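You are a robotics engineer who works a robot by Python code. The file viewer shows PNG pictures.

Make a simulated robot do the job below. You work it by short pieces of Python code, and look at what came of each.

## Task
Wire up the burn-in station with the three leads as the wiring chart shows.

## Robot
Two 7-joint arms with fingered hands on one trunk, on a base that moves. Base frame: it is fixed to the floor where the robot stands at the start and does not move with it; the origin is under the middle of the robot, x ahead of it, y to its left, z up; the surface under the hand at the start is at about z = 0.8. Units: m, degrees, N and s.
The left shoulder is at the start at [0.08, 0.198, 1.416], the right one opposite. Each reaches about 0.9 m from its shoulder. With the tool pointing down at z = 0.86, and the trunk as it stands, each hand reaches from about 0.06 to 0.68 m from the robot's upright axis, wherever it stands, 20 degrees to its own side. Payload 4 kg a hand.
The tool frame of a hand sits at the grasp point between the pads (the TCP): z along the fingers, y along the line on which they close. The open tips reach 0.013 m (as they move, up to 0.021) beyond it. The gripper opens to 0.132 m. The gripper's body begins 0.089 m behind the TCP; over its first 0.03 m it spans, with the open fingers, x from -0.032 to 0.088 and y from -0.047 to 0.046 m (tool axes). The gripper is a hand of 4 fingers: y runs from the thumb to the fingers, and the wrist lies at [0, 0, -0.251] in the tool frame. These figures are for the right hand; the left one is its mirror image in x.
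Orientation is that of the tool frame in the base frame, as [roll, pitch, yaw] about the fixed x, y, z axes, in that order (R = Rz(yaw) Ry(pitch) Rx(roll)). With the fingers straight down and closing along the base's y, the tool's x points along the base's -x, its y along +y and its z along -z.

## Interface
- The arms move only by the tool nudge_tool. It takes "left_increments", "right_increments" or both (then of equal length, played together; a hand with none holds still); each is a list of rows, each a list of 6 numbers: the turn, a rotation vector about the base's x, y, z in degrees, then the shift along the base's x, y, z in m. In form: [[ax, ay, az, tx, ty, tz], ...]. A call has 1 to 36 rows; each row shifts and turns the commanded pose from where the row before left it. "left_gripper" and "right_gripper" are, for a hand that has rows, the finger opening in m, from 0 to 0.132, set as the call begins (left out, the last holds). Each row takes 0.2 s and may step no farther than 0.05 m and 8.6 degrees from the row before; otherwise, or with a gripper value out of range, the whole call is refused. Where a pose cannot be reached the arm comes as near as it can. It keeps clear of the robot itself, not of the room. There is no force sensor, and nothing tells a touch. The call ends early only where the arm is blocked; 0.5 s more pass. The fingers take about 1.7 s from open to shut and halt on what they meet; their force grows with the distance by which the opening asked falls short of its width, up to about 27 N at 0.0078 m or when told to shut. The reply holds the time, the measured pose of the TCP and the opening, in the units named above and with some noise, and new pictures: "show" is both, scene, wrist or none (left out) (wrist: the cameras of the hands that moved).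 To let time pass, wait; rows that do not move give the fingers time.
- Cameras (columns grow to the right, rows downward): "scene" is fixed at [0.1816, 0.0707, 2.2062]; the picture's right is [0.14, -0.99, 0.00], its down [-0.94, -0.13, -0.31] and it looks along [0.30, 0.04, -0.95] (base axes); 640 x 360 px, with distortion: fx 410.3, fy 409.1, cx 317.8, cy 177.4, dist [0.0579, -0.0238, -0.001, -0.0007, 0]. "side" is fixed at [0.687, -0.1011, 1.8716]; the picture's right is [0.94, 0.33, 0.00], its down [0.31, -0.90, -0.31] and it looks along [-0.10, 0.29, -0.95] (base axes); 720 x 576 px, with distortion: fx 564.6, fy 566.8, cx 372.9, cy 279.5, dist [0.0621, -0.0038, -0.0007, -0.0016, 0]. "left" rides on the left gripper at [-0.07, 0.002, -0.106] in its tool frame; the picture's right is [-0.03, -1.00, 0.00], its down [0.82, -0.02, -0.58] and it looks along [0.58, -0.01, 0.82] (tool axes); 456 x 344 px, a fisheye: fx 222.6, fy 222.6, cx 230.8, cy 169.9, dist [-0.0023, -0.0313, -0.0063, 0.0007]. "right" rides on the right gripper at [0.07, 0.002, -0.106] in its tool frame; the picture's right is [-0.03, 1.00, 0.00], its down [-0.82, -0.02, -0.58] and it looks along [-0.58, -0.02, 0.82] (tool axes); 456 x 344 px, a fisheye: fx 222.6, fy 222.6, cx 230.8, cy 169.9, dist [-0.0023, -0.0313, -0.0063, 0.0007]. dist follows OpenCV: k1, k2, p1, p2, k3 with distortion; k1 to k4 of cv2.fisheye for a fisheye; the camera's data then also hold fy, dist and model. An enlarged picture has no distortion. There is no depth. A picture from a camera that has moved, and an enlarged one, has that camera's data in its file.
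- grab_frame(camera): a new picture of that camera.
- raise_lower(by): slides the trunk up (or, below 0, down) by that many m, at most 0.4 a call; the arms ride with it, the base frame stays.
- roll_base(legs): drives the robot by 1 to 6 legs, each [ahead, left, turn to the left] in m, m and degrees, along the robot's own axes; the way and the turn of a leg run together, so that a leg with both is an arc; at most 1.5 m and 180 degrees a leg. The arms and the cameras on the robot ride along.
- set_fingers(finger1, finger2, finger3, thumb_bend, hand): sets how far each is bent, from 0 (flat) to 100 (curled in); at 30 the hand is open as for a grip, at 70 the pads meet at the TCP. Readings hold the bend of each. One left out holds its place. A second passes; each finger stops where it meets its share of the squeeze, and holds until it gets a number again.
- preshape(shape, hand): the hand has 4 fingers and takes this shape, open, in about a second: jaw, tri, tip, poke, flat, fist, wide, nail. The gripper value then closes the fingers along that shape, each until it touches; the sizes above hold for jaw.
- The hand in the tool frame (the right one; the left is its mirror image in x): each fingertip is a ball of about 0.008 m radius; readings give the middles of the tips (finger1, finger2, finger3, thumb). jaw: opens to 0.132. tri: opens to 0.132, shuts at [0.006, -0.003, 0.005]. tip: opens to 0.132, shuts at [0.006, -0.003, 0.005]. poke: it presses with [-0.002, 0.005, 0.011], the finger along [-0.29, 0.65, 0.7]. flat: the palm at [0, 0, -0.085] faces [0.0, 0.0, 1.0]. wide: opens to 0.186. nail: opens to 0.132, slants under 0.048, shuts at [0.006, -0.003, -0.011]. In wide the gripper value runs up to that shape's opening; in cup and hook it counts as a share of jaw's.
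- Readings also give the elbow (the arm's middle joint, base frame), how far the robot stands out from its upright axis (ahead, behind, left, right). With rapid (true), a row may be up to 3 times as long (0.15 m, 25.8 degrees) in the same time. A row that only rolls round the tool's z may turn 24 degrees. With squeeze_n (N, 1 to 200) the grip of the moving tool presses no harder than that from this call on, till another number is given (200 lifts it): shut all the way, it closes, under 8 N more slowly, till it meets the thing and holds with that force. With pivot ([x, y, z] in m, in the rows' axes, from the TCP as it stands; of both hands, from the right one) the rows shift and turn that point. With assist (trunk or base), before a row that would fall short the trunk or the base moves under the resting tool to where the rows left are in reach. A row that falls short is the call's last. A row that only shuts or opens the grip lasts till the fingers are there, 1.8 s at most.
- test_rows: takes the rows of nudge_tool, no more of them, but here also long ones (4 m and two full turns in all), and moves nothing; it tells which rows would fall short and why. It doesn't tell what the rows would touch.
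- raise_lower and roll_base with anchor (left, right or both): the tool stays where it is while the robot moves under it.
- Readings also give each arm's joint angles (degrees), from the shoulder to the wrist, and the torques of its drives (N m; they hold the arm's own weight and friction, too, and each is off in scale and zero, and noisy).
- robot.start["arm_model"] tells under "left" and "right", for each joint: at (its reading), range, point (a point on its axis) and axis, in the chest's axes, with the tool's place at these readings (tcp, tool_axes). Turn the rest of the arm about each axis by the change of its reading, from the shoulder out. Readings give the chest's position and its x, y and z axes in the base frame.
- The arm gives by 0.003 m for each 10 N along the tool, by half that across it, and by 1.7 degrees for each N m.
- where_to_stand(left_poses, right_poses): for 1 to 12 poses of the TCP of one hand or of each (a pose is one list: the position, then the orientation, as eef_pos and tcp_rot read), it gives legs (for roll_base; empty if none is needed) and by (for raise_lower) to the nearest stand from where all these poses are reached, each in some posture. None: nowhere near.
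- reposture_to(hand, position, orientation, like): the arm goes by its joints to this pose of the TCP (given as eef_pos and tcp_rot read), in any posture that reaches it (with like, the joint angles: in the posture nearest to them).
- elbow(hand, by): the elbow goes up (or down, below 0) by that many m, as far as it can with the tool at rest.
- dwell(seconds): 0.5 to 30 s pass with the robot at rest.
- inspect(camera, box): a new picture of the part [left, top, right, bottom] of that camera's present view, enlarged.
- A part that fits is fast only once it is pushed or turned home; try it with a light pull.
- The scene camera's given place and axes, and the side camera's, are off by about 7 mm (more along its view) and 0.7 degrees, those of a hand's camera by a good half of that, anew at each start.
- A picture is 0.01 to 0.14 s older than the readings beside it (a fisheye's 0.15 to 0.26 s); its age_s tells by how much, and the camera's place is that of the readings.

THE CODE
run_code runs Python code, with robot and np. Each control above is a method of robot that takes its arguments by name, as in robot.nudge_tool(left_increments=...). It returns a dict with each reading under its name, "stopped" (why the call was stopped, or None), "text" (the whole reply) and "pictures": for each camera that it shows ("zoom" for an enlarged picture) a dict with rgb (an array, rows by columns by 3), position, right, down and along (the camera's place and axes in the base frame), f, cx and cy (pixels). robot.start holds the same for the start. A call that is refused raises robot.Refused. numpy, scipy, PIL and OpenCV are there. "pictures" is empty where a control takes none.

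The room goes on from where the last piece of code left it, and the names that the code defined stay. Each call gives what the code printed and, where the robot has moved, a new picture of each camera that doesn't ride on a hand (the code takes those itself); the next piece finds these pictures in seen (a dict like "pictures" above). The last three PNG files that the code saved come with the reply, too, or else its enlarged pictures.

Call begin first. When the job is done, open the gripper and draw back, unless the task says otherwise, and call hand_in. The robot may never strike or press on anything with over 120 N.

Request:
begin()

```text
The code runs in /workdir/runs/start0.
clock: 0.0
left_eef_pos: [0.4162, 0.4517, 0.9867]
left_tcp_rot: [180.0, 0.1, 179.9]
left_grip_width: 0.132
left_shape: jaw
left_bend: [30.0, 30.0, 30.0, 30.0]
left_fingertips: [[-0.0183, 0.0743, 0.0051], [0.0185, 0.0739, 0.0054], [0.0181, -0.0739, 0.0056], [-0.0184, -0.0737, 0.005]]
left_joint angles: [37.3, -7.7, 53.4, 66.3, 58.7, -146.2, 111.4]
left_joint torques: [0.12, 16.22, 9.68, 7.49, -0.05, 0.04, 0.08]
left_elbow: [0.1783, 0.2696, 1.1588]
right_eef_pos: [0.456, 0.055, 0.9865]
right_tcp_rot: [-180.0, -0.1, -180.0]
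right_grip_width: 0.1322
right_shape: jaw
right_bend: [30.0, 30.0, 30.0, 30.0]
right_fingertips: [[0.0185, 0.074, 0.0055], [-0.0178, 0.0732, 0.005], [-0.018, -0.0744, 0.0056], [0.0165, -0.0743, 0.0051]]
right_joint angles: [-33.7, 17.6, 11.4, 89.2, 105.6, 164.1, 49.4]
right_joint torques: [0.61, 16.03, 8.44, 5.55, 0.21, 0.14, -0.1]
right_elbow: [0.2165, -0.107, 1.1265]
trunk travel left (down, up): [-0.826, 0.014]
robot x, y, heading: [0.0035, -0.0036, 0.4]
stands out: [0.517, 0.275, 0.537, 0.29]
chest position: [0.0039, 0.0021, 1.4154]
chest axes: [[1.0, 0.0, -0.002], [0.0, 1.0, -0.0014], [0.002, 0.0014, 1.0]]
at 0 s; pictures: scene, side
```

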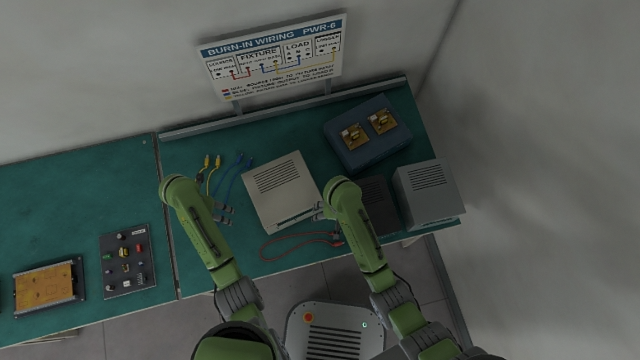

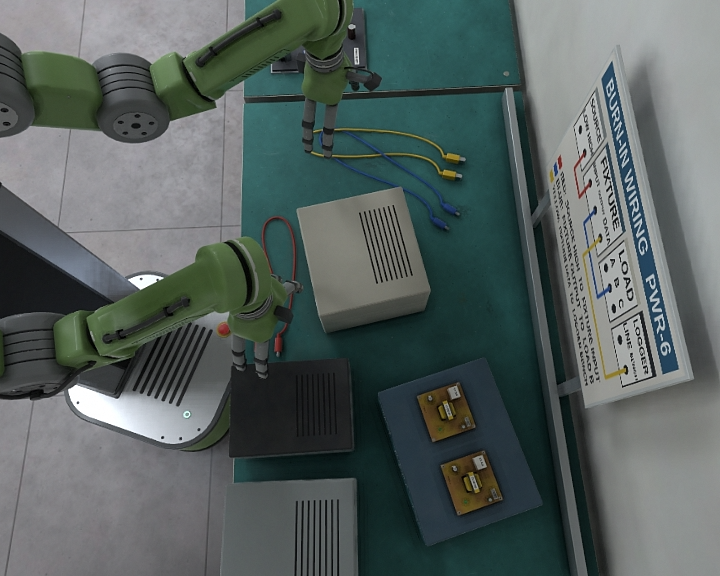

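```python
from PIL import Image
import cv2
def sv(name, rgb):
    Image.fromarray(np.asarray(rgb).astype(np.uint8)).save(name)
r=robot.inspect(camera='scene', box=[190,5,360,110]); print(r['text']); sv('a.png', r['pictures']['zoom']['rgb'])
r=robot.inspect(camera='side', box=[520,30,720,420]); sv('b.png', np.rot90(r['pictures']['zoom']['rgb']))
r=robot.inspect(camera='scene', box=[160,90,480,280]); sv('c.png', r['pictures']['zoom']['rgb'])
print(robot.start.keys())
print(robot.start['arm_model'])
```

```text
3.44 times; it has an f, cx and cy of its own
dict_keys(['stopped', 'text', 'clock', 'left_eef_pos', 'left_tcp_rot', 'left_grip_width', 'left_shape', 'left_bend', 'left_fingertips', 'left_joint angles', 'left_joint torques', 'left_elbow', 'right_eef_pos', 'right_tcp_rot', 'right_grip_width', 'right_shape', 'right_bend', 'right_fingertips', 'right_joint angles', 'right_joint torques', 'right_elbow', 'trunk travel left (down, up)', 'robot x, y, heading', 'stands out', 'chest position', 'chest axes', 'pictures', 'arm_model'])
{'left': {'at': [37.26, -7.7, 53.41, 66.34, 58.7, -146.23, 111.42], 'range': [[-107.0, 107.0], [-66.0, 124.0], [-26.0, 95.0], [2.0, 147.0], [-164.0, 164.0], [-164.0, 164.0], [-172.0, 172.0]], 'point': [[0.0769, 0.1955, 0.1006], [0.0771, 0.1956, 0.0006], [0.0596, 0.1822, -0.1659], [0.1755, 0.2704, -0.257], [0.2582, 0.3333, -0.2535], [0.4111, 0.4496, -0.1752], [0.4114, 0.4499, -0.2452]], 'axis': [[-0.002, -0.0014, 1.0], [0.6054, -0.7959, 0.0001], [0.6054, -0.7959, 0.0001], [0.6054, -0.7959, 0.0001], [-0.7369, -0.5606, -0.3777], [-0.3188, -0.8075, 0.4963], [-0.0036, -0.0034, 1.0]], 'slides': [False, False, False, False, False, False, False], 'tcp': [0.412, 0.4505, -0.4265], 'tool_axes': [[-1.0, 0.0009, -0.0036], [0.0009, 1.0, 0.0034], [0.0036, 0.0034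, -1.0]]}, 'right': {'at': [-33.75, 17.61, 11.37, 89.19, 105.6, 164.09, 49.36], 'range': [[-107.0, 107.0], [-66.0, 124.0], [-26.0, 95.0], [2.0, 147.0], [-164.0, 164.0], [-164.0, 164.0], [-172.0, 172.0]], 'point': [[0.0769, -0.1996, 0.1001], [0.0771, -0.1994, 0.0], [0.1197, -0.171, -0.1599], [0.2138, -0.1081, -0.2891], [0.2995, -0.0509, -0.2745], [0.4514, 0.0506, -0.1761], [0.4516, 0.0507, -0.2461]], 'axis': [[0.002, 0.0014, -1.0], [0.5555, -0.8315, 0.0], [0.5555, -0.8315, 0.0], [0.5555, -0.8315, 0.0], [0.7321, 0.4891, 0.4742], [0.5656, 0.658, -0.4971], [0.0032, 0.002, -1.0]], 'slides': [False, False, False, False, False, False, False], 'tcp': [0.4522, 0.0511, -0.4275], 'tool_axes': [[-1.0, 0.0001, -0.0032], [0.0001, 1.0, 0.002], [0.0032, 0.002, -1.0]]}}
at 0 s; pictures: a.png, b.png, c.png
```

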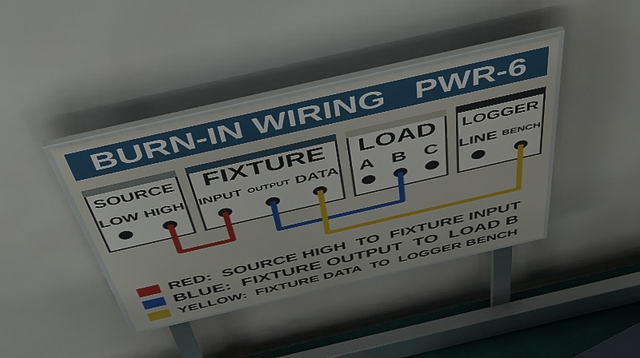

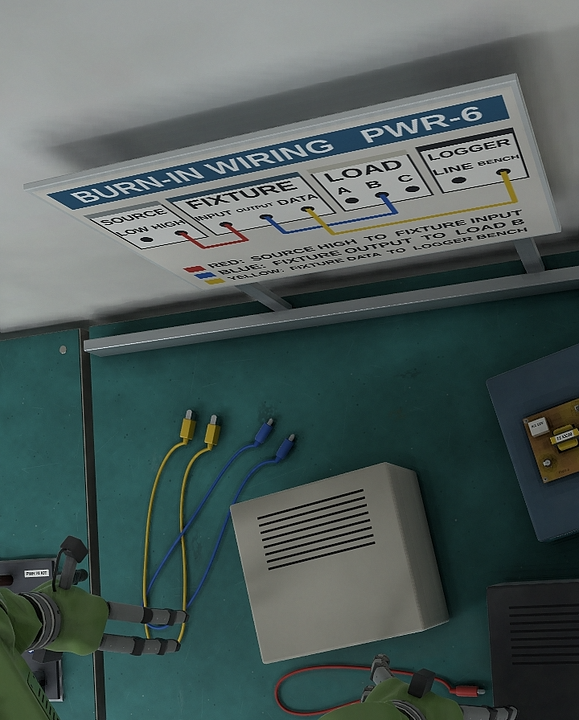

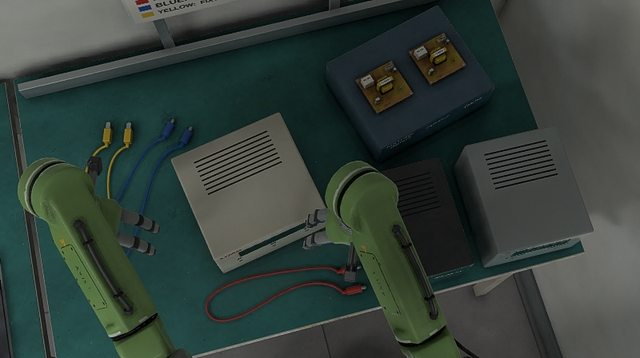

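```python
r=robot.grab_frame(camera='left'); L=r['pictures']['left']; sv('a.png', cv2.resize(L['rgb'],None,fx=2,fy=2,interpolation=cv2.INTER_CUBIC))
print({k:v for k,v in L.items() if k!='rgb'})
r=robot.grab_frame(camera='right'); R_=r['pictures']['right']; sv('b.png', cv2.resize(R_['rgb'],None,fx=2,fy=2,interpolation=cv2.INTER_CUBIC))
print({k:v for k,v in R_.items() if k!='rgb'})
r=robot.inspect(camera='scene', box=[320,90,480,240]); sv('c.png', r['pictures']['zoom']['rgb'])
print({k:v for k,v in r['pictures']['zoom'].items() if k!='rgb'})
print({k:v for k,v in robot.start['pictures']['scene'].items() if k!='rgb'})
```

```text
{'position': array([0.4865, 0.4549, 1.0939]), 'right': array([ 2.430e-02, -9.997e-01, -7.000e-04]), 'down': array([-0.8158, -0.0203,  0.578 ]), 'along': array([-0.5778, -0.0135, -0.8161]), 'f': 222.6, 'cx': 230.8, 'cy': 169.9, 'fy': 222.6, 'dist': array([-0.0023, -0.0313, -0.0063,  0.0007]), 'model': 'fisheye', 'age_s': 0.189}
{'position': array([0.386 , 0.0544, 1.0929]), 'right': array([ 2.410e-02,  9.997e-01, -9.000e-04]), 'down': array([ 0.8173, -0.0192,  0.576 ]), 'along': array([ 0.5758, -0.0147, -0.8174]), 'f': 222.6, 'cx': 230.8, 'cy': 169.9, 'fy': 222.6, 'dist': array([-0.0023, -0.0313, -0.0063,  0.0007]), 'model': 'fisheye', 'age_s': 0.227}
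{'position': array([0.1816, 0.0707, 2.2062]), 'right': array([ 0.1368, -0.9906,  0.    ]), 'down': array([-0.9425, -0.1302, -0.3077]), 'along': array([ 0.3049,  0.0421, -0.9515]), 'f': 979.9, 'cx': 125.1, 'cy': 208.5, 'age_s': 0.077}
{'position': array([0.1816, 0.0707, 2.2062]), 'right': array([ 0.1368, -0.9906,  0.    ]), 'down': array([-0.9425, -0.1302, -0.3077]), 'along': array([ 0.3049,  0.0421, -0.9515]), 'f': 410.3, 'cx': 317.8, 'cy': 177.4, 'fy': 409.1, 'dist': array([ 0.0579, -0.0238, -0.001 , -0.0007,  0.    ]), 'model': 'radial', 'age_s': 0.077}
at 0 s; pictures: a.png, b.png, c.png
```

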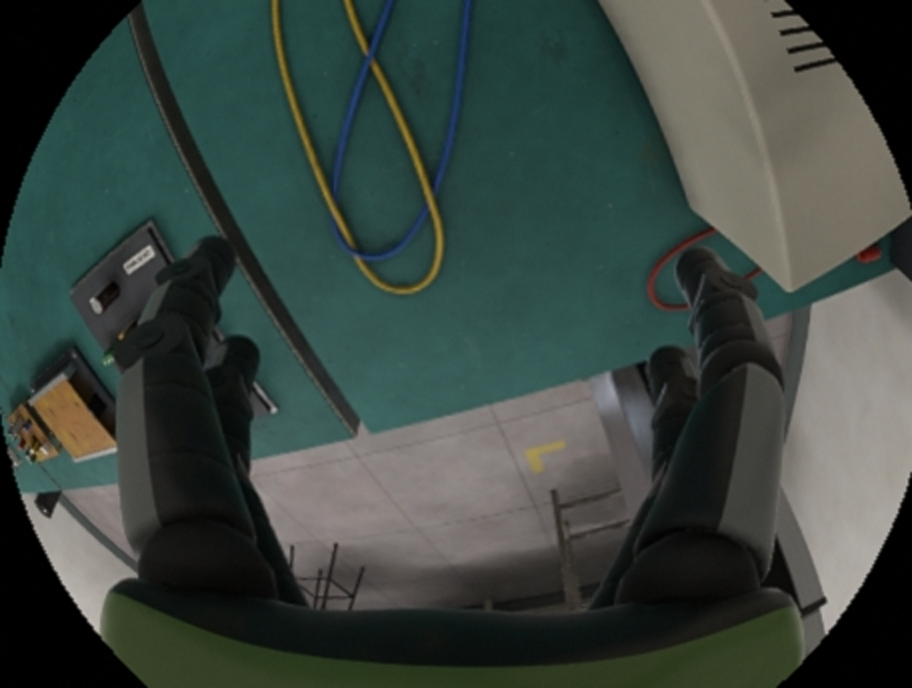

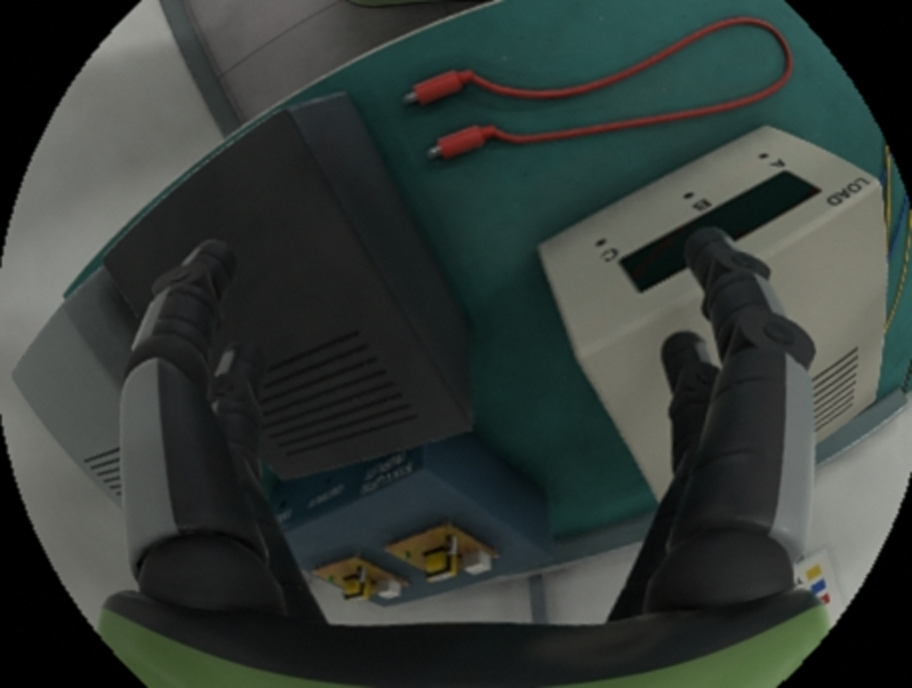

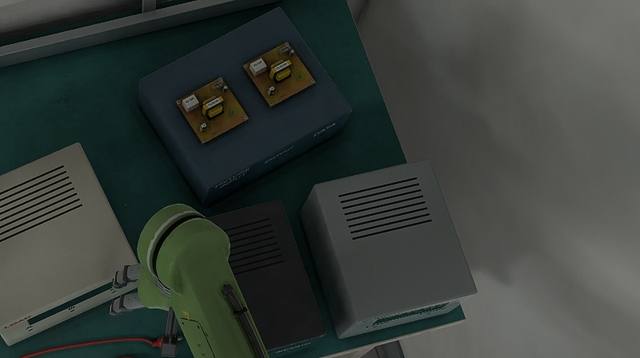

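```python
import numpy as np, cv2
from scipy.spatial.transform import Rotation as Rot
from scipy.optimize import least_squares
np.set_printoptions(precision=4, suppress=True, linewidth=150)
def Kof(p): return np.array([[p['f'],0,p['cx']],[0,p.get('fy',p['f']),p['cy']],[0,0,1.]])
def Rc(p):
    M=np.stack([p['right'],p['down'],p['along']],1).astype(float)
    U,S,Vt=np.linalg.svd(M); return U@Vt
def ray(p,u,v):
    pt=np.array([[[u,v]]],float)
    m=p.get('model')
    if m=='fisheye': n=cv2.fisheye.undistortPoints(pt,Kof(p),np.array(p['dist'],float).reshape(4,1))[0,0]
    elif m=='radial': n=cv2.undistortPoints(pt,Kof(p),np.array(p['dist'],float))[0,0]
    else: n=np.array([(u-p['cx'])/p['f'],(v-p['cy'])/p.get('fy',p['f'])])
    d=Rc(p)@np.array([n[0],n[1],1.]); return d/np.linalg.norm(d)
def proj(p,P):
    P=np.atleast_2d(np.array(P,float)); Q=(P-p['position'])@Rc(p)
    m=p.get('model'); f=p['f']; fy=p.get('fy',f)
    if m=='fisheye':
        rr=np.hypot(Q[:,0],Q[:,1])+1e-12; th=np.arctan2(rr,Q[:,2]); k=p['dist']
        td=th*(1+k[0]*th**2+k[1]*th**4+k[2]*th**6+k[3]*th**8)
        return np.stack([f*td*Q[:,0]/rr+p['cx'],fy*td*Q[:,1]/rr+p['cy']],1)
    x=Q[:,0]/Q[:,2]; y=Q[:,1]/Q[:,2]
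    if m=='radial':
        k1,k2,p1,p2,k3=p['dist']; r2=x*x+y*y; g=1+k1*r2+k2*r2**2+k3*r2**3
        x,y=x*g+2*p1*x*y+p2*(r2+2*x*x), y*g+p1*(r2+2*y*y)+2*p2*x*y
    return np.stack([f*x+p['cx'],fy*y+p['cy']],1)
def onz(p,u,v,z):
    d=ray(p,u,v); return p['position']+d*(z-p['position'][2])/d[2]
def tri(obs):
    A=np.zeros((3,3)); b=np.zeros(3)
    for p,u,v in obs:
        d=ray(p,u,v); M=np.eye(3)-np.outer(d,d); A+=M; b+=M@p['position']
    X=np.linalg.solve(A,b)
    res=[np.linalg.norm(np.cross(ray(p,u,v),X-p['position'])) for p,u,v in obs]
    return X,np.array(res)
def ortho(p,z,x0,x1,y0,y1,res=0.001):
    # image: up=+x, left=+y
    xs=np.arange(x1,x0,-res); ys=np.arange(y1,y0,-res)
    X,Y=np.meshgrid(xs,ys,indexing='ij'); P=np.stack([X.ravel(),Y.ravel(),np.full(X.size,z)],1)
    uv=proj(p,P).astype(np.float32).reshape(len(xs),len(ys),2)
    return cv2.remap(np.asarray(p['rgb']),uv[...,0],uv[...,1],cv2.INTER_CUBIC)
def grid(im,x0,x1,y0,y1,res,step=0.05):
    im=np.ascontiguousarray(im).copy()
    for x in np.arange(np.ceil(x0/step)*step,x1,step):
        v=int(round((x1-x)/res)); cv2.line(im,(0,v),(8,v),(255,255,0),1); cv2.putText(im,'%.2f'%x,(10,v+4),0,0.35,(255,255,0),1)
        for y in np.arange(np.ceil(y0/step)*step,y1,step):
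            u=int(round((y1-y)/res)); cv2.circle(im,(u,v),1,(255,255,255),-1)
    for y in np.arange(np.ceil(y0/step)*step,y1,step):
        u=int(round((y1-y)/res)); cv2.line(im,(u,0),(u,8),(255,255,0),1); cv2.putText(im,'%.2f'%y,(u-14,20),0,0.35,(255,255,0),1)
    return im
def gam(im,g=0.6): return (255*(np.asarray(im)/255.)**g).astype(np.uint8)
ST=dict(robot.start)
def upd(r):
    for k,v in r.items():
        if k not in('pictures','text'): ST[k]=v
    return r
def pose(h): return np.array(ST[h+'_eef_pos'],float), Rot.from_euler('xyz',ST[h+'_tcp_rot'],degrees=True).as_matrix()
def rows_to(p0,R0,p1,R1,step=0.04,ang=7.5,nmin=1):
    rv=Rot.from_matrix(R1@R0.T).as_rotvec(degrees=True); d=np.array(p1)-p0
    n=int(max(nmin,np.ceil(np.linalg.norm(d)/step),np.ceil(np.linalg.norm(rv)/ang)))
    return [list(map(float,np.r_[rv/n,d/n]))]*n
S0=robot.start['pictures']
sc,sd=S0['scene'],S0['side']
for name,a,b in [('load top BL',(241,174),(297,208)),('load BR',(299,150),(402,187)),('src..',(396,167),(357,479))]:
    pass
print(tri([(sc,299,150),(sd,431,289)]), tri([(sc,241,174),(sd,402,187)]), tri([(sc,265,228),(sd,297,208)]))
print(tri([(sc,207,157),(sd,461,160)]))
o1=ortho(sc,0.8,0.2,1.0,-0.5,0.6,0.00125); o2=ortho(sd,0.8,0.2,1.0,-0.5,0.6,0.00125)
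sv('a.png',grid(gam(o1),0.2,1.0,-0.5,0.6,0.00125)); sv('b.png',grid(gam(o2),0.2,1.0,-0.5,0.6,0.00125))
```

```text
(array([0.6851, 0.2077, 0.9172]), array([0.0045, 0.0045])) (array([0.5745, 0.3841, 0.913 ]), array([0.0028, 0.0028])) (array([0.4057, 0.2738, 0.9215]), array([0.0046, 0.0046]))
(array([0.6602, 0.5498, 0.7887]), array([0.0029, 0.0029]))
at 0 s; pictures: a.png, b.png
```

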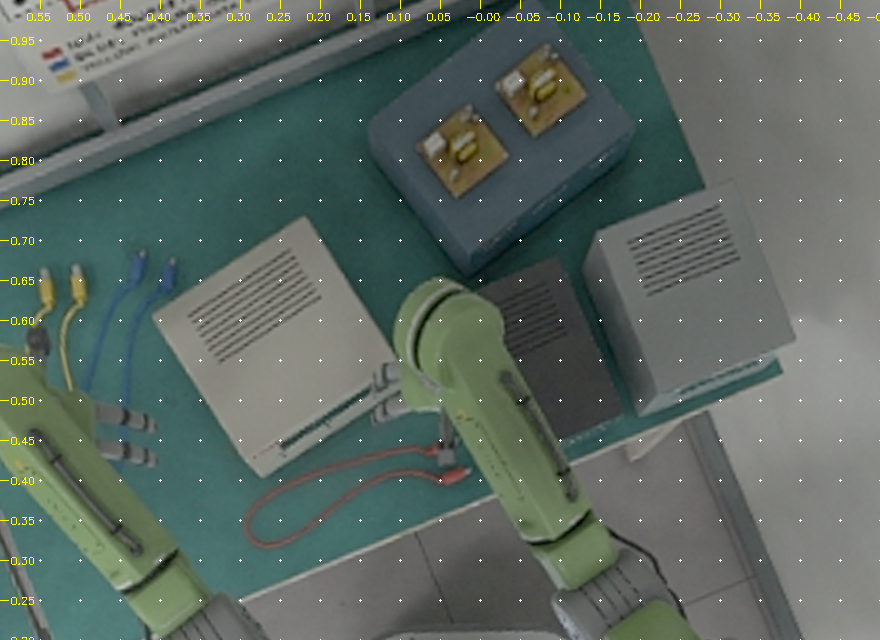

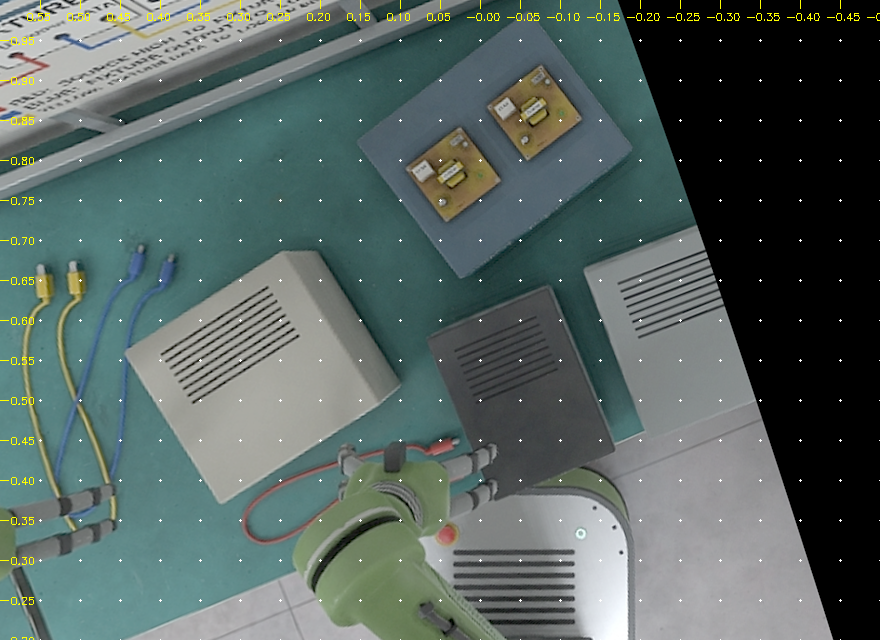

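```python
def Rtool(yaw,tilt=0,flip=False,roll=0):
    # yaw: heading (deg) of "forward"; tilt: fingers swing from straight down toward forward; flip False: tool x points backward
    R=Rot.from_euler('xyz',[180,0,180],degrees=True).as_matrix()
    if flip: R=R@Rot.from_euler('z',180,degrees=True).as_matrix()
    return Rot.from_euler('z',yaw,degrees=True).as_matrix()@Rot.from_euler('x',roll,degrees=True).as_matrix()@Rot.from_euler('y',-tilt,degrees=True).as_matrix()@R
CMD={h:pose(h) for h in('left','right')}
def go(h,p=None,R=None,step=0.04,ang=7.5,grip=None,show=None,test=False,nmin=1,quiet=False,fromcmd=True,**kw):
    p0,R0=CMD[h] if fromcmd else pose(h)
    p=p0 if p is None else np.array(p,float); R=R0 if R is None else R
    rows=rows_to(p0,R0,p,R,step,ang,nmin)
    if test:
        r=robot.test_rows(**{h+'_increments':rows[:36]}); print(r['text']); return r
    r=None
    while rows:
        a={h+'_increments':rows[:36]}; rows=rows[36:]
        if grip is not None: a[h+'_gripper']=float(grip)
        if show: a['show']=show
        r=upd(robot.nudge_tool(**a,**kw))
        if r['stopped']: print('STOPPED',r['stopped']); break
    pm,Rm=pose(h)
    if r['stopped']: CMD[h]=(pm,Rm)
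    else: CMD[h]=(p,R)
    if not quiet: print(h,'at',pm,'err mm',np.round((pm-p)*1000,1),'rot err',np.round(Rot.from_matrix(Rm@R.T).as_rotvec(degrees=True),1),'w',ST[h+'_grip_width'],'q',ST[h+'_joint angles'],'t',ST['clock'])
    return r
def grab(c):
    return robot.grab_frame(camera=c)['pictures'][c]
def zoom(c,box):
    return robot.inspect(camera=c,box=[int(round(b)) for b in box])['pictures']['zoom']
def up2(im,k=2): return cv2.resize(np.asarray(im),None,fx=k,fy=k,interpolation=cv2.INTER_CUBIC)
r=go('right',[0.456,0.055,1.05])
print(r['text'])
r=go('right',[0.62,-0.09,1.05],Rtool(30))
robot.dwell(seconds=0.5)
P1=grab('right'); sv('a.png',up2(gam(P1['rgb'],0.7)))
```

```text
right at [0.456  0.0536 1.0506] err mm [ 0.  -1.4  0.6] rot err [-0.1 -0.   0. ] w 0.1322 q [-33.8, 0.5, 57.7, 60.1, 104.6, 165.1, 48.5] t 1.6
clock: 1.6
left_eef_pos: [0.4163, 0.4515, 0.9868]
left_tcp_rot: [180.0, 0.0, 179.9]
left_grip_width: 0.132
left_shape: jaw
left_bend: [30.0, 30.0, 30.0, 30.0]
left_fingertips: [[-0.0183, 0.0743, 0.0051], [0.0185, 0.0739, 0.0054], [0.0181, -0.0739, 0.0056], [-0.0184, -0.0737, 0.005]]
left_joint angles: [37.2, -7.6, 53.4, 66.2, 58.8, -146.3, 111.5]
left_joint torques: [0.15, 16.79, 9.51, 7.47, -0.06, 0.11, 0.09]
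left_elbow: [0.1782, 0.2684, 1.1576]
right_eef_pos: [0.456, 0.0536, 1.0506]
right_tcp_rot: [-179.9, -0.1, -180.0]
right_grip_width: 0.1322
right_shape: jaw
right_bend: [30.0, 30.0, 30.0, 30.0]
right_fingertips: [[0.0185, 0.074, 0.0055], [-0.0178, 0.0732, 0.005], [-0.018, -0.0744, 0.0056], [0.0165, -0.0743, 0.0051]]
right_joint angles: [-33.8, 0.5, 57.7, 60.1, 104.6, 165.1, 48.5]
right_joint torques: [0.41, 14.62, 10.0, 5.44, 0.22, 0.15, -0.06]
right_elbow: [0.2158, -0.1067, 1.1892]
right joints allow a turn about the tool's z of: [120.0, -250.0]
trunk travel left (down, up): [-0.826, 0.014]
robot x, y, heading: [0.0035, -0.0036, 0.4]
stands out: [0.516, 0.275, 0.536, 0.29]
chest position: [0.0036, 0.002, 1.4154]
chest axes: [[1.0, 0.0, -0.0019], [0.0, 1.0, -0.0013], [0.0019, 0.0013, 1.0]]
right at [ 0.6195 -0.0919  1.0511] err mm [-0.5 -1.9  1.1] rot err [ 0.1  0.2 -0.1] w 0.1322 q [-11.0, 25.8, 45.1, 35.5, 129.6, 135.4, 20.5] t 3.3
at 4 s; pictures: scene, side, a.png
```

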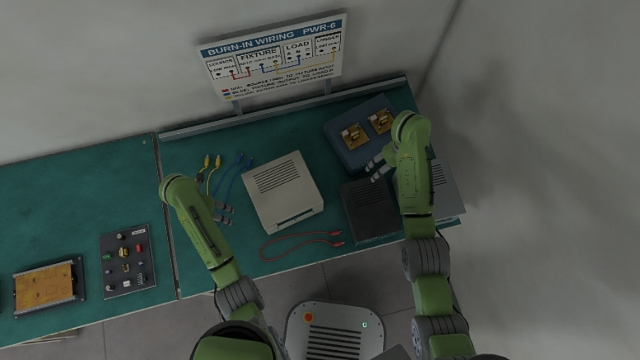

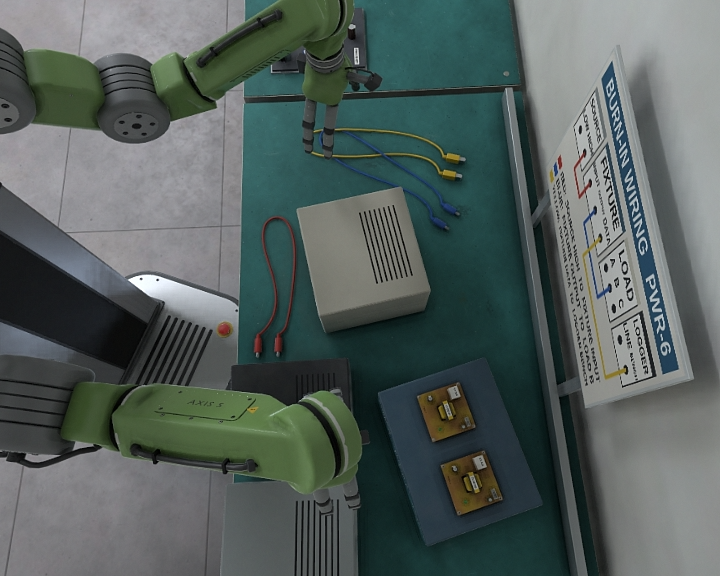

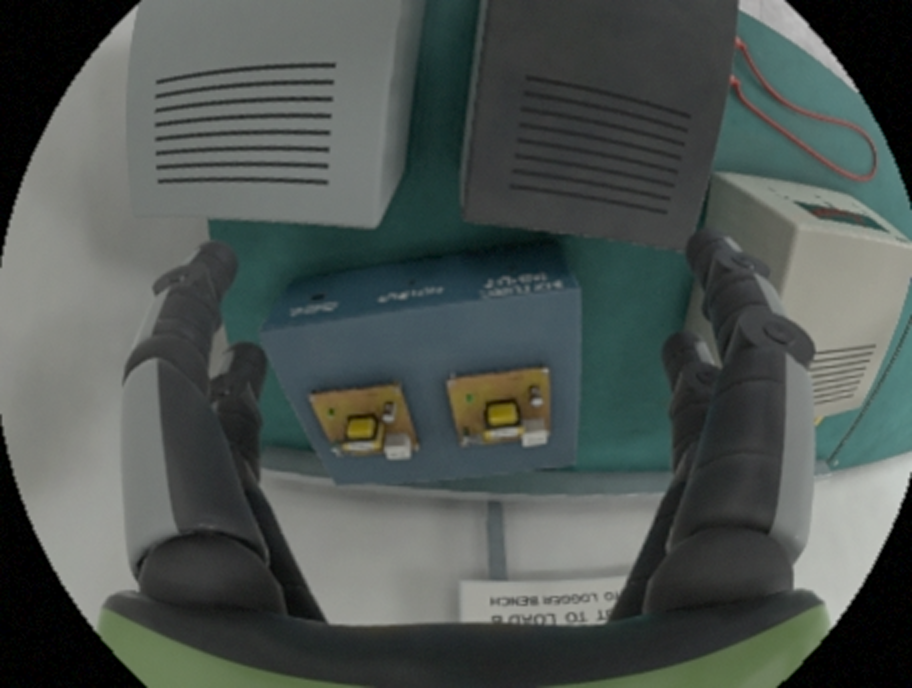

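```python
Z1=zoom('right',[120,90,320,200]); sv('a.png',np.rot90(gam(Z1['rgb'],0.6),2)); print(Z1['rgb'].shape,{k:v for k,v in Z1.items() if k!='rgb'})
Z2=zoom('side',[400,135,520,235]); sv('b.png',gam(Z2['rgb'],0.7))
Z3=zoom('side',[215,290,335,386]); sv('c.png',gam(Z3['rgb'],0.7))
```

```text
(456, 456, 3) {'position': array([ 0.5579, -0.125 ,  1.1584]), 'right': array([-0.474 ,  0.8805,  0.0019]), 'down': array([0.7194, 0.386 , 0.5775]), 'along': array([ 0.5077,  0.275 , -0.8165]), 'f': 446.3, 'cx': 256.7, 'cy': 287.3, 'age_s': 0.233}
at 4 s; pictures: a.png, b.png, c.png
```

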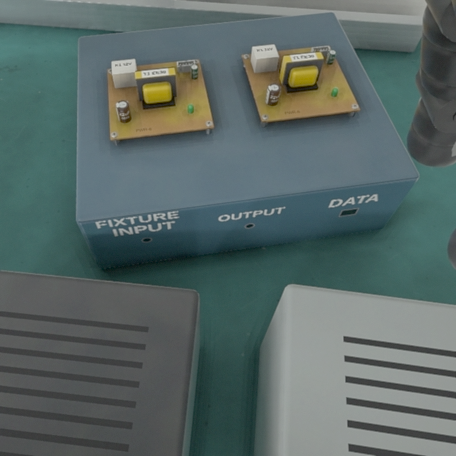

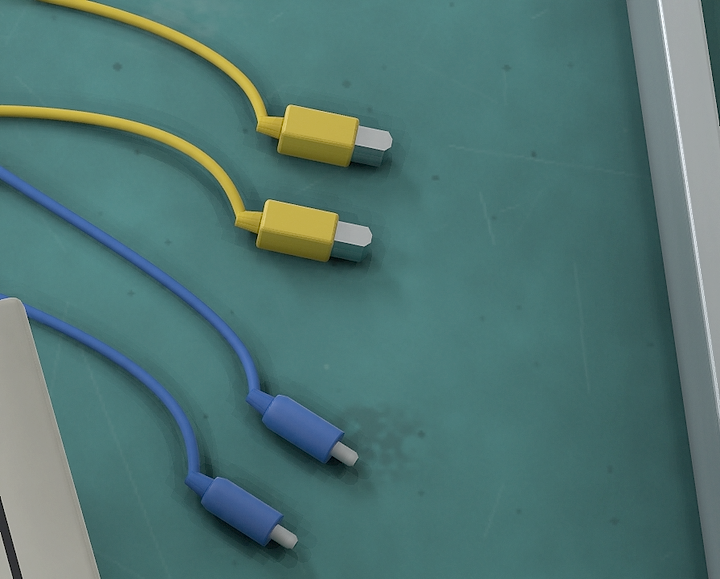

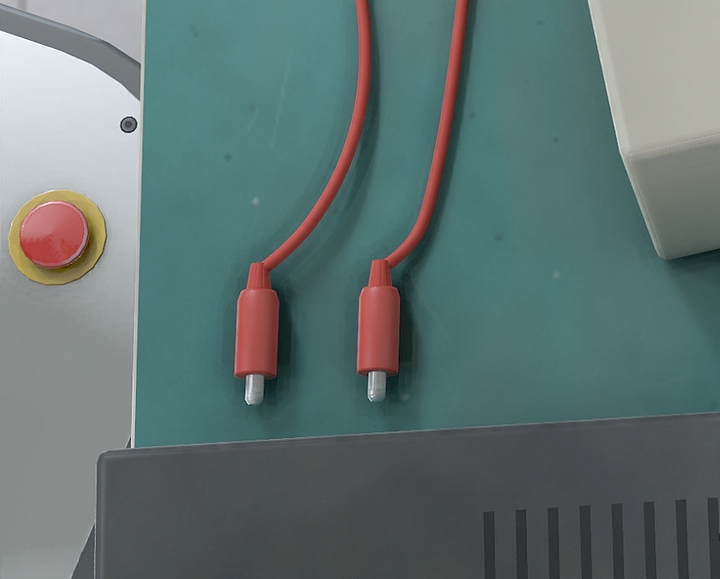

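```python
VIEWS={}
def snap(name,cam,boxes=(),wait=0.5):
    if wait: upd(robot.dwell(seconds=wait))
    p=grab(cam); p['tcp']=pose(cam) if cam in('left','right') else None; p['cam']=cam
    VIEWS[name]=p; out=[p]
    for i,b in enumerate(boxes):
        z=zoom(cam,b); z['tcp']=p['tcp']; z['cam']=cam; VIEWS[name+'_z%d'%i]=z; out.append(z)
    return out
P1['tcp']=pose('right'); P1['cam']='right'; VIEWS['f1']=P1; Z1['tcp']=P1['tcp']; Z1['cam']='right'; VIEWS['f1_z0']=Z1
go('right',[0.55,-0.16,1.03],Rtool(30))
a=snap('f2','right',[[120,120,320,260]])
sv('a.png',np.rot90(up2(gam(a[0]['rgb'],0.7)),2))
go('right',[0.36,-0.22,1.03],Rtool(21))
go('right',[0.36,-0.22,0.97],Rtool(21,20))
a=snap('s1','right',[[90,60,370,260]])
sv('b.png',np.rot90(up2(gam(a[0]['rgb'],0.7)),2)); sv('c.png',np.rot90(up2(gam(a[1]['rgb'],0.7)),2))
```

```text
right at [ 0.5489 -0.1619  1.0308] err mm [-1.1 -1.9  0.8] rot err [ 0.2  0.1 -0.2] w 0.1322 q [-4.1, 0.8, 63.2, 46.3, 124.2, 142.7, 8.5] t 5.1
right at [ 0.3597 -0.2224  1.0315] err mm [-0.3 -2.4  1.5] rot err [ 0.  -0.3  0.3] w 0.1322 q [5.2, -52.0, 83.0, 83.2, 117.7, 150.7, 1.3] t 7.7
right at [ 0.3591 -0.2212  1.0255] err mm [-0.9 -1.2 55.5] rot err [-6.4 16.6  0.2] w 0.1322 q [6.0, -51.1, 78.1, 87.6, 121.4, 147.5, 3.5] t 8.5
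at 9 s; pictures: scene, side, a.png, b.png, c.png
```

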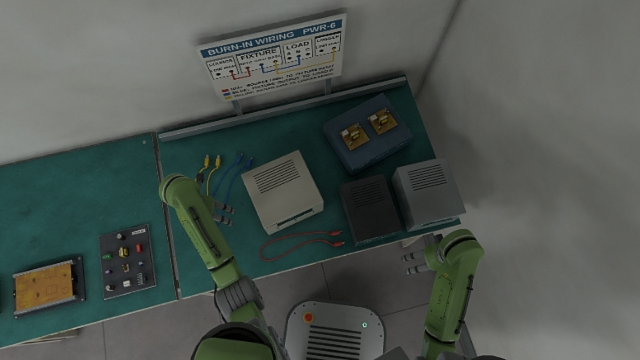

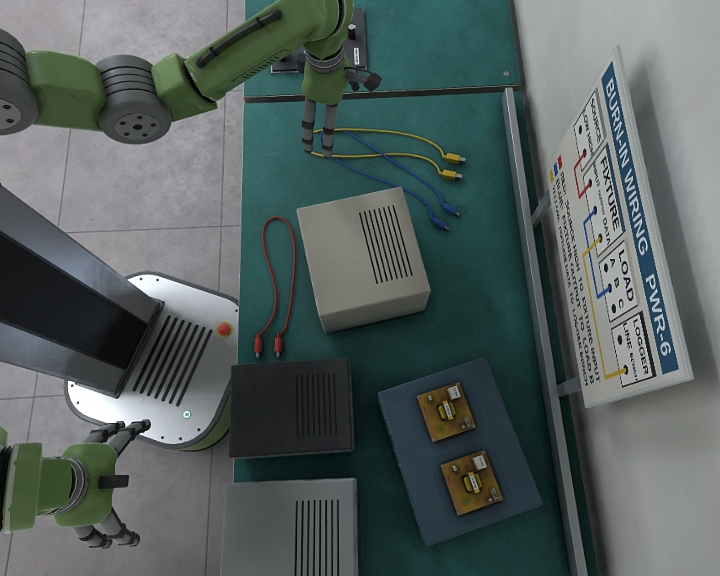

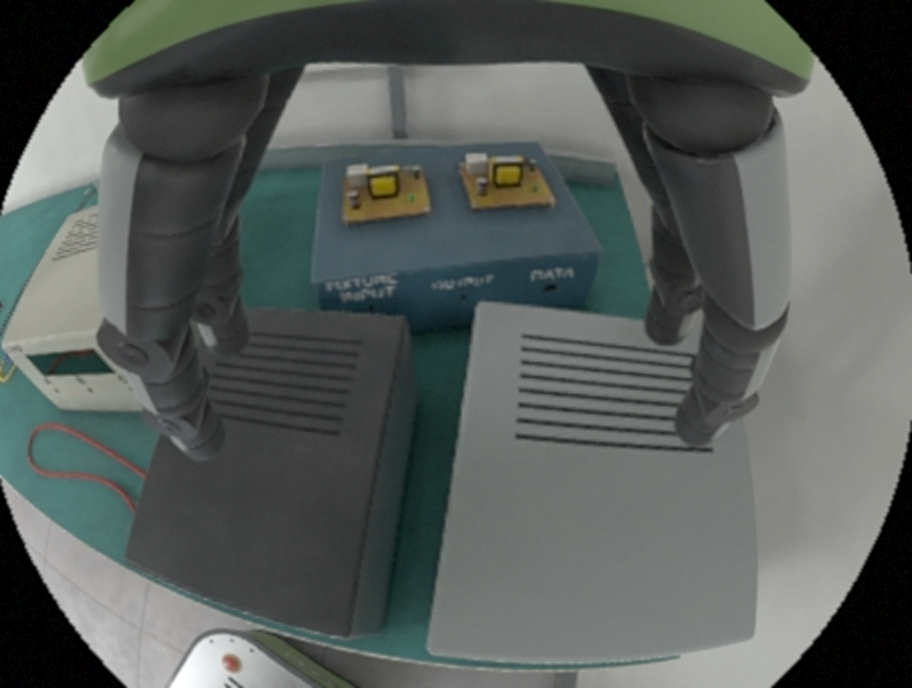

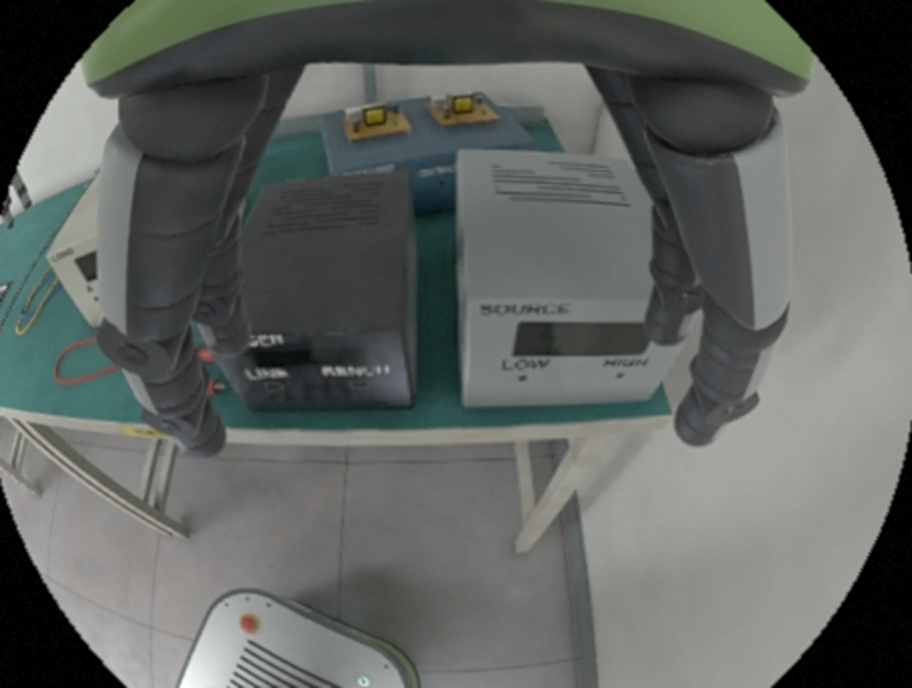

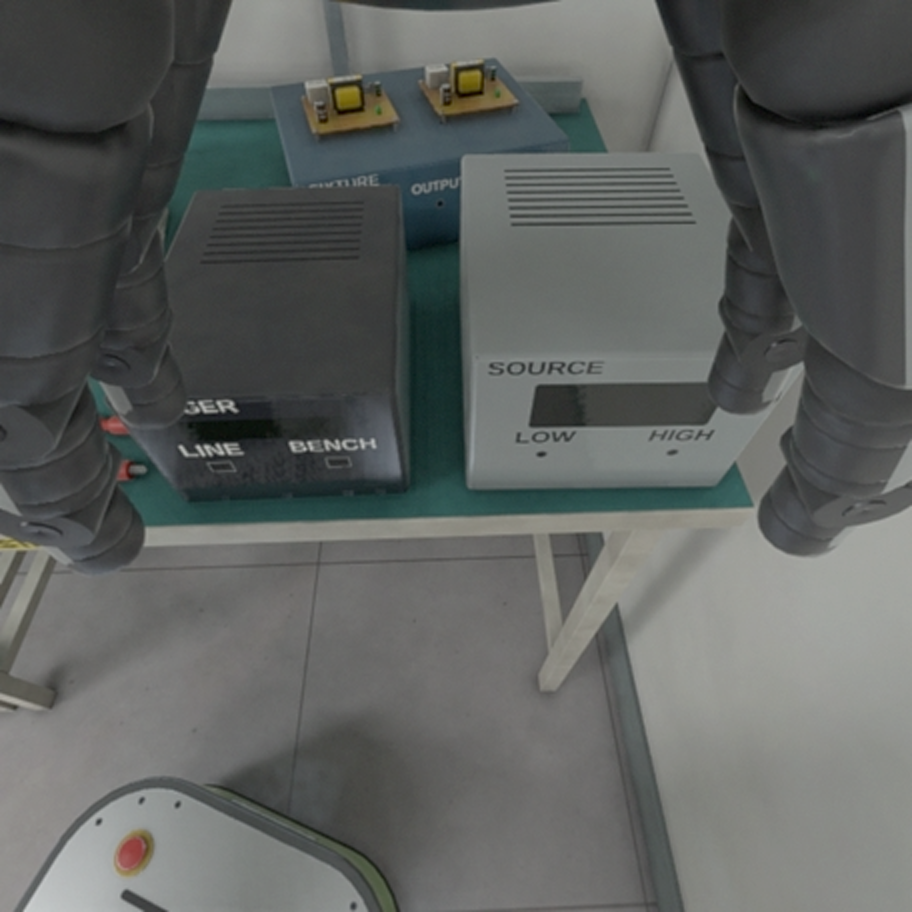

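```python
CMD['right']=pose('right')
go('right',[0.36,-0.22,0.97],Rtool(21,20),test=True)
for s in ['tip','tri','nail','jaw']:
    r=upd(robot.preshape(shape=s,hand='right')); print(s,r['right_fingertips'],r['right_bend'],r['right_grip_width'])
    r=upd(robot.nudge_tool(right_increments=[[0]*6],right_gripper=0.013)); r=upd(robot.dwell(seconds=1)); print('  shut',r['right_fingertips'],r['right_bend'],r['right_grip_width'])
    p=grab('right'); VIEWS['shape_'+s]=p
sv('a.png',np.concatenate([np.concatenate([gam(VIEWS['shape_'+s]['rgb']) for s in pr],1) for pr in [('tip','tri'),('nail','jaw')]],0))
print(r['text'])
```

```text
every row is in reach
right fingertips at the last pose, as now bent (base frame): [[0.32, -0.157, 0.957], [0.352, -0.145, 0.97], [0.404, -0.283, 0.969], [0.373, -0.295, 0.957]]
tip [[0.0185, 0.074, 0.0055], [-0.0178, 0.0732, 0.005], [-0.018, -0.0744, 0.0056], [0.0165, -0.0743, 0.0051]] [30.0, 30.0, 30.0, 30.0] 0.1322
  shut [[0.0178, 0.0151, 0.005], [-0.0181, 0.0134, 0.0045], [-0.0187, -0.0141, 0.0046], [0.0178, -0.0136, 0.0051]] [66.0, 67.0, 67.0, 66.0] 0.0133
tri [[0.0177, 0.0735, 0.0053], [-0.0183, 0.0729, 0.0057], [-0.0182, -0.0728, 0.0061], [0.0176, -0.0735, 0.0057]] [31.0, 31.0, 31.0, 32.0] 0.1247
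  shut [[0.0181, 0.0136, 0.005], [-0.0179, 0.014, 0.0054], [-0.0175, -0.0149, 0.0043], [0.0179, -0.0141, 0.0044]] [66.0, 66.0, 66.0, 66.0] 0.0127
nail [[0.0184, 0.0733, 0.006], [-0.0178, 0.0731, 0.0068], [-0.018, -0.0734, 0.0063], [0.0176, -0.0734, 0.006]] [31.0, 31.0, 31.0, 33.0] 0.1229
  shut [[0.0187, 0.0146, -0.0117], [-0.0178, 0.0145, -0.0102], [-0.0181, -0.014, -0.0105], [0.0176, -0.0143, -0.0108]] [72.0, 72.0, 72.0, 56.0] 0.0118
jaw [[0.018, 0.0729, 0.006], [-0.018, 0.073, 0.0058], [-0.0185, -0.0728, 0.0061], [0.0179, -0.073, 0.0063]] [31.0, 31.0, 31.0, 32.0] 0.1283
  shut [[0.018, 0.0136, 0.0052], [-0.0183, 0.0144, 0.0058], [-0.0181, -0.0142, 0.0051], [0.018, -0.013, 0.005]] [66.0, 66.0, 66.0, 66.0] 0.0134
clock: 28.3
left_eef_pos: [0.4165, 0.453, 0.9865]
left_tcp_rot: [180.0, 0.0, 179.9]
left_grip_width: 0.132
left_shape: jaw
left_bend: [30.0, 30.0, 30.0, 30.0]
left_fingertips: [[-0.0183, 0.0743, 0.0051], [0.0185, 0.0739, 0.0054], [0.0181, -0.0739, 0.0056], [-0.0184, -0.0737, 0.005]]
left_joint angles: [37.2, -5.3, 48.2, 69.8, 60.1, -148.0, 112.9]
left_joint torques: [-0.04, 16.5, 9.45, 7.74, -0.06, 0.06, 0.11]
left_elbow: [0.1794, 0.2738, 1.1526]
right_eef_pos: [0.3591, -0.2212, 1.0256]
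right_tcp_rot: [180.0, 2.2, -158.8]
right_grip_width: 0.0134
right_shape: jaw
right_bend: [66.0, 66.0, 66.0, 66.0]
right_fingertips: [[0.018, 0.0136, 0.0052], [-0.0183, 0.0144, 0.0058], [-0.0181, -0.0142, 0.0051], [0.018, -0.013, 0.005]]
right_joint angles: [6.0, -51.2, 78.1, 87.7, 121.3, 147.5, 3.5]
right_joint torques: [0.57, 3.49, 8.57, 5.69, 0.21, 0.16, -0.12]
right_elbow: [0.057, -0.194, 1.1811]
trunk travel left (down, up): [-0.826, 0.014]
robot x, y, heading: [0.0035, -0.0036, 0.4]
stands out: [0.511, 0.275, 0.536, 0.286]
chest position: [0.002, 0.0004, 1.42]
chest axes: [[1.0, 0.0, -0.0013], [0.0, 1.0, -0.0006], [0.0013, 0.0006, 1.0]]
at 28 s; pictures: scene, side, a.png
```

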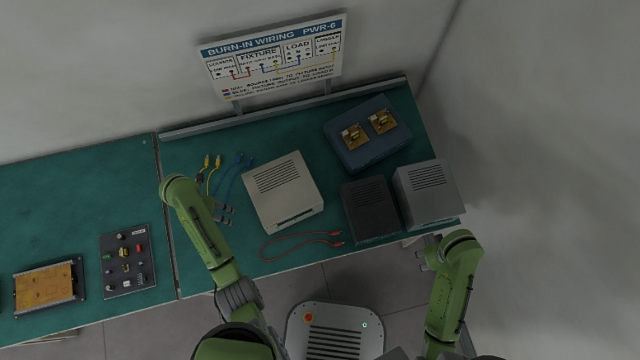

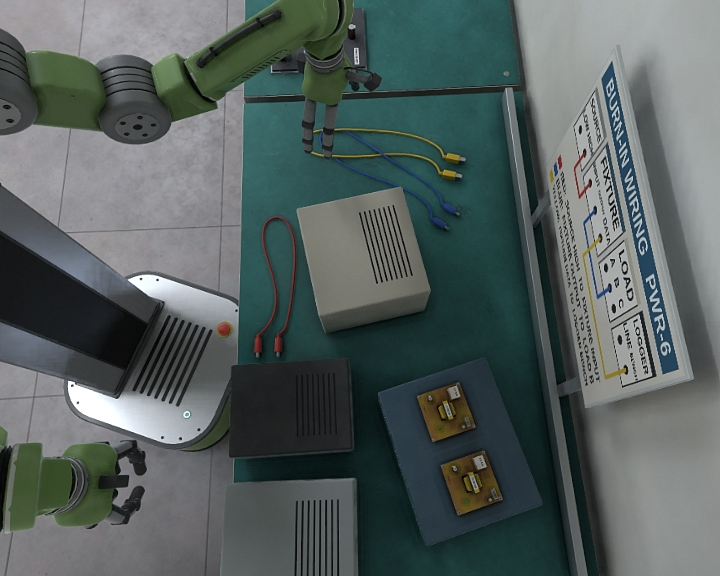

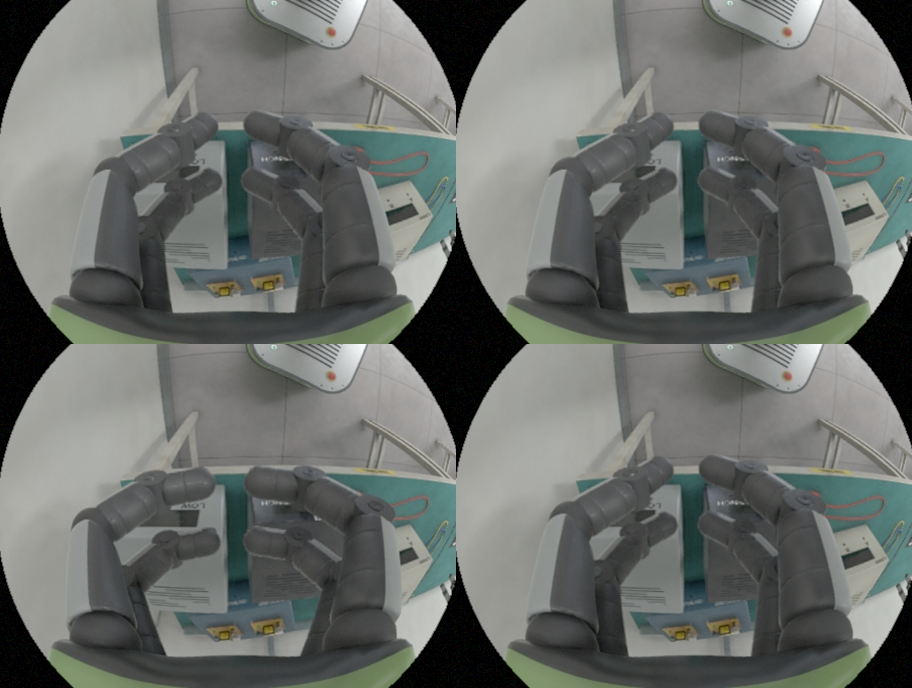

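```python
def go(h,p=None,R=None,step=0.04,ang=7.5,grip=None,show=None,test=False,nmin=1,quiet=False,fromcmd=True,**kw):
    p0,R0=CMD[h] if fromcmd else pose(h)
    p=p0 if p is None else np.array(p,float); R=R0 if R is None else R
    rows=rows_to(p0,R0,p,R,step,ang,nmin)
    if test:
        r=robot.test_rows(**{h+'_increments':rows[:36]}); print(r['text']); return r
    r=None
    while rows:
        a={h+'_increments':rows[:36]}; rows=rows[36:]
        if grip is not None: a[h+'_gripper']=float(grip)
        if show: a['show']=show
        r=upd(robot.nudge_tool(**a,**kw))
        if r['stopped']: print('STOPPED',r['stopped']); break
    pm,Rm=pose(h); re=Rot.from_matrix(Rm@R.T).as_rotvec(degrees=True)
    bad=r['stopped'] or np.linalg.norm(pm-p)>0.008 or np.linalg.norm(re)>3
    extra=[l for l in r['text'].split('\n') if not any(l.startswith(k) for k in('clock','left_','right_','trunk travel','robot x','stands out','chest ','left joints','right joints'))]
    if extra: print('NOTE',extra)
    CMD[h]=(pm,Rm) if bad else (p,R)
    r['bad']=bool(bad)
    if not quiet or bad: print(h,'at',pm,'err mm',np.round((pm-p)*1000,1),'rot err',np.round(re,1),'w',ST[h+'_grip_width'],'q',ST[h+'_joint angles'],'t',ST['clock'],'BAD' if bad else '')
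    return r
go('right',grip=0.132)
r=go('right',[0.36,-0.22,0.97],Rtool(21,20))
a=snap('s2','right',[[90,60,370,260]],wait=1)
sv('b.png',np.rot90(up2(gam(a[0]['rgb'],0.7)),2)); sv('c.png',np.rot90(up2(gam(a[1]['rgb'],0.7)),2))
```

```text
right at [ 0.3591 -0.2211  1.0256] err mm [ 0.2  0.1 -0.1] rot err [0. 0. 0.] w 0.1317 q [6.0, -51.2, 78.1, 87.7, 121.3, 147.5, 3.5] t 30.1 
STOPPED stopped in row 2 (right hand): the arm was blocked (arm near the robot's body); the commanded pose is now the measured one
NOTE ["stopped in row 2 (right hand): the arm was blocked (arm near the robot's body); the commanded pose is now the measured one"]
right at [ 0.3594 -0.2215  1.026 ] err mm [-0.6 -1.5 56. ] rot err [-6.5 16.4  0.1] w 0.1317 q [6.0, -45.9, 72.2, 93.3, 109.3, 161.3, -8.4] t 31.2 BAD
at 32 s; pictures: scene, side, b.png, c.png
```

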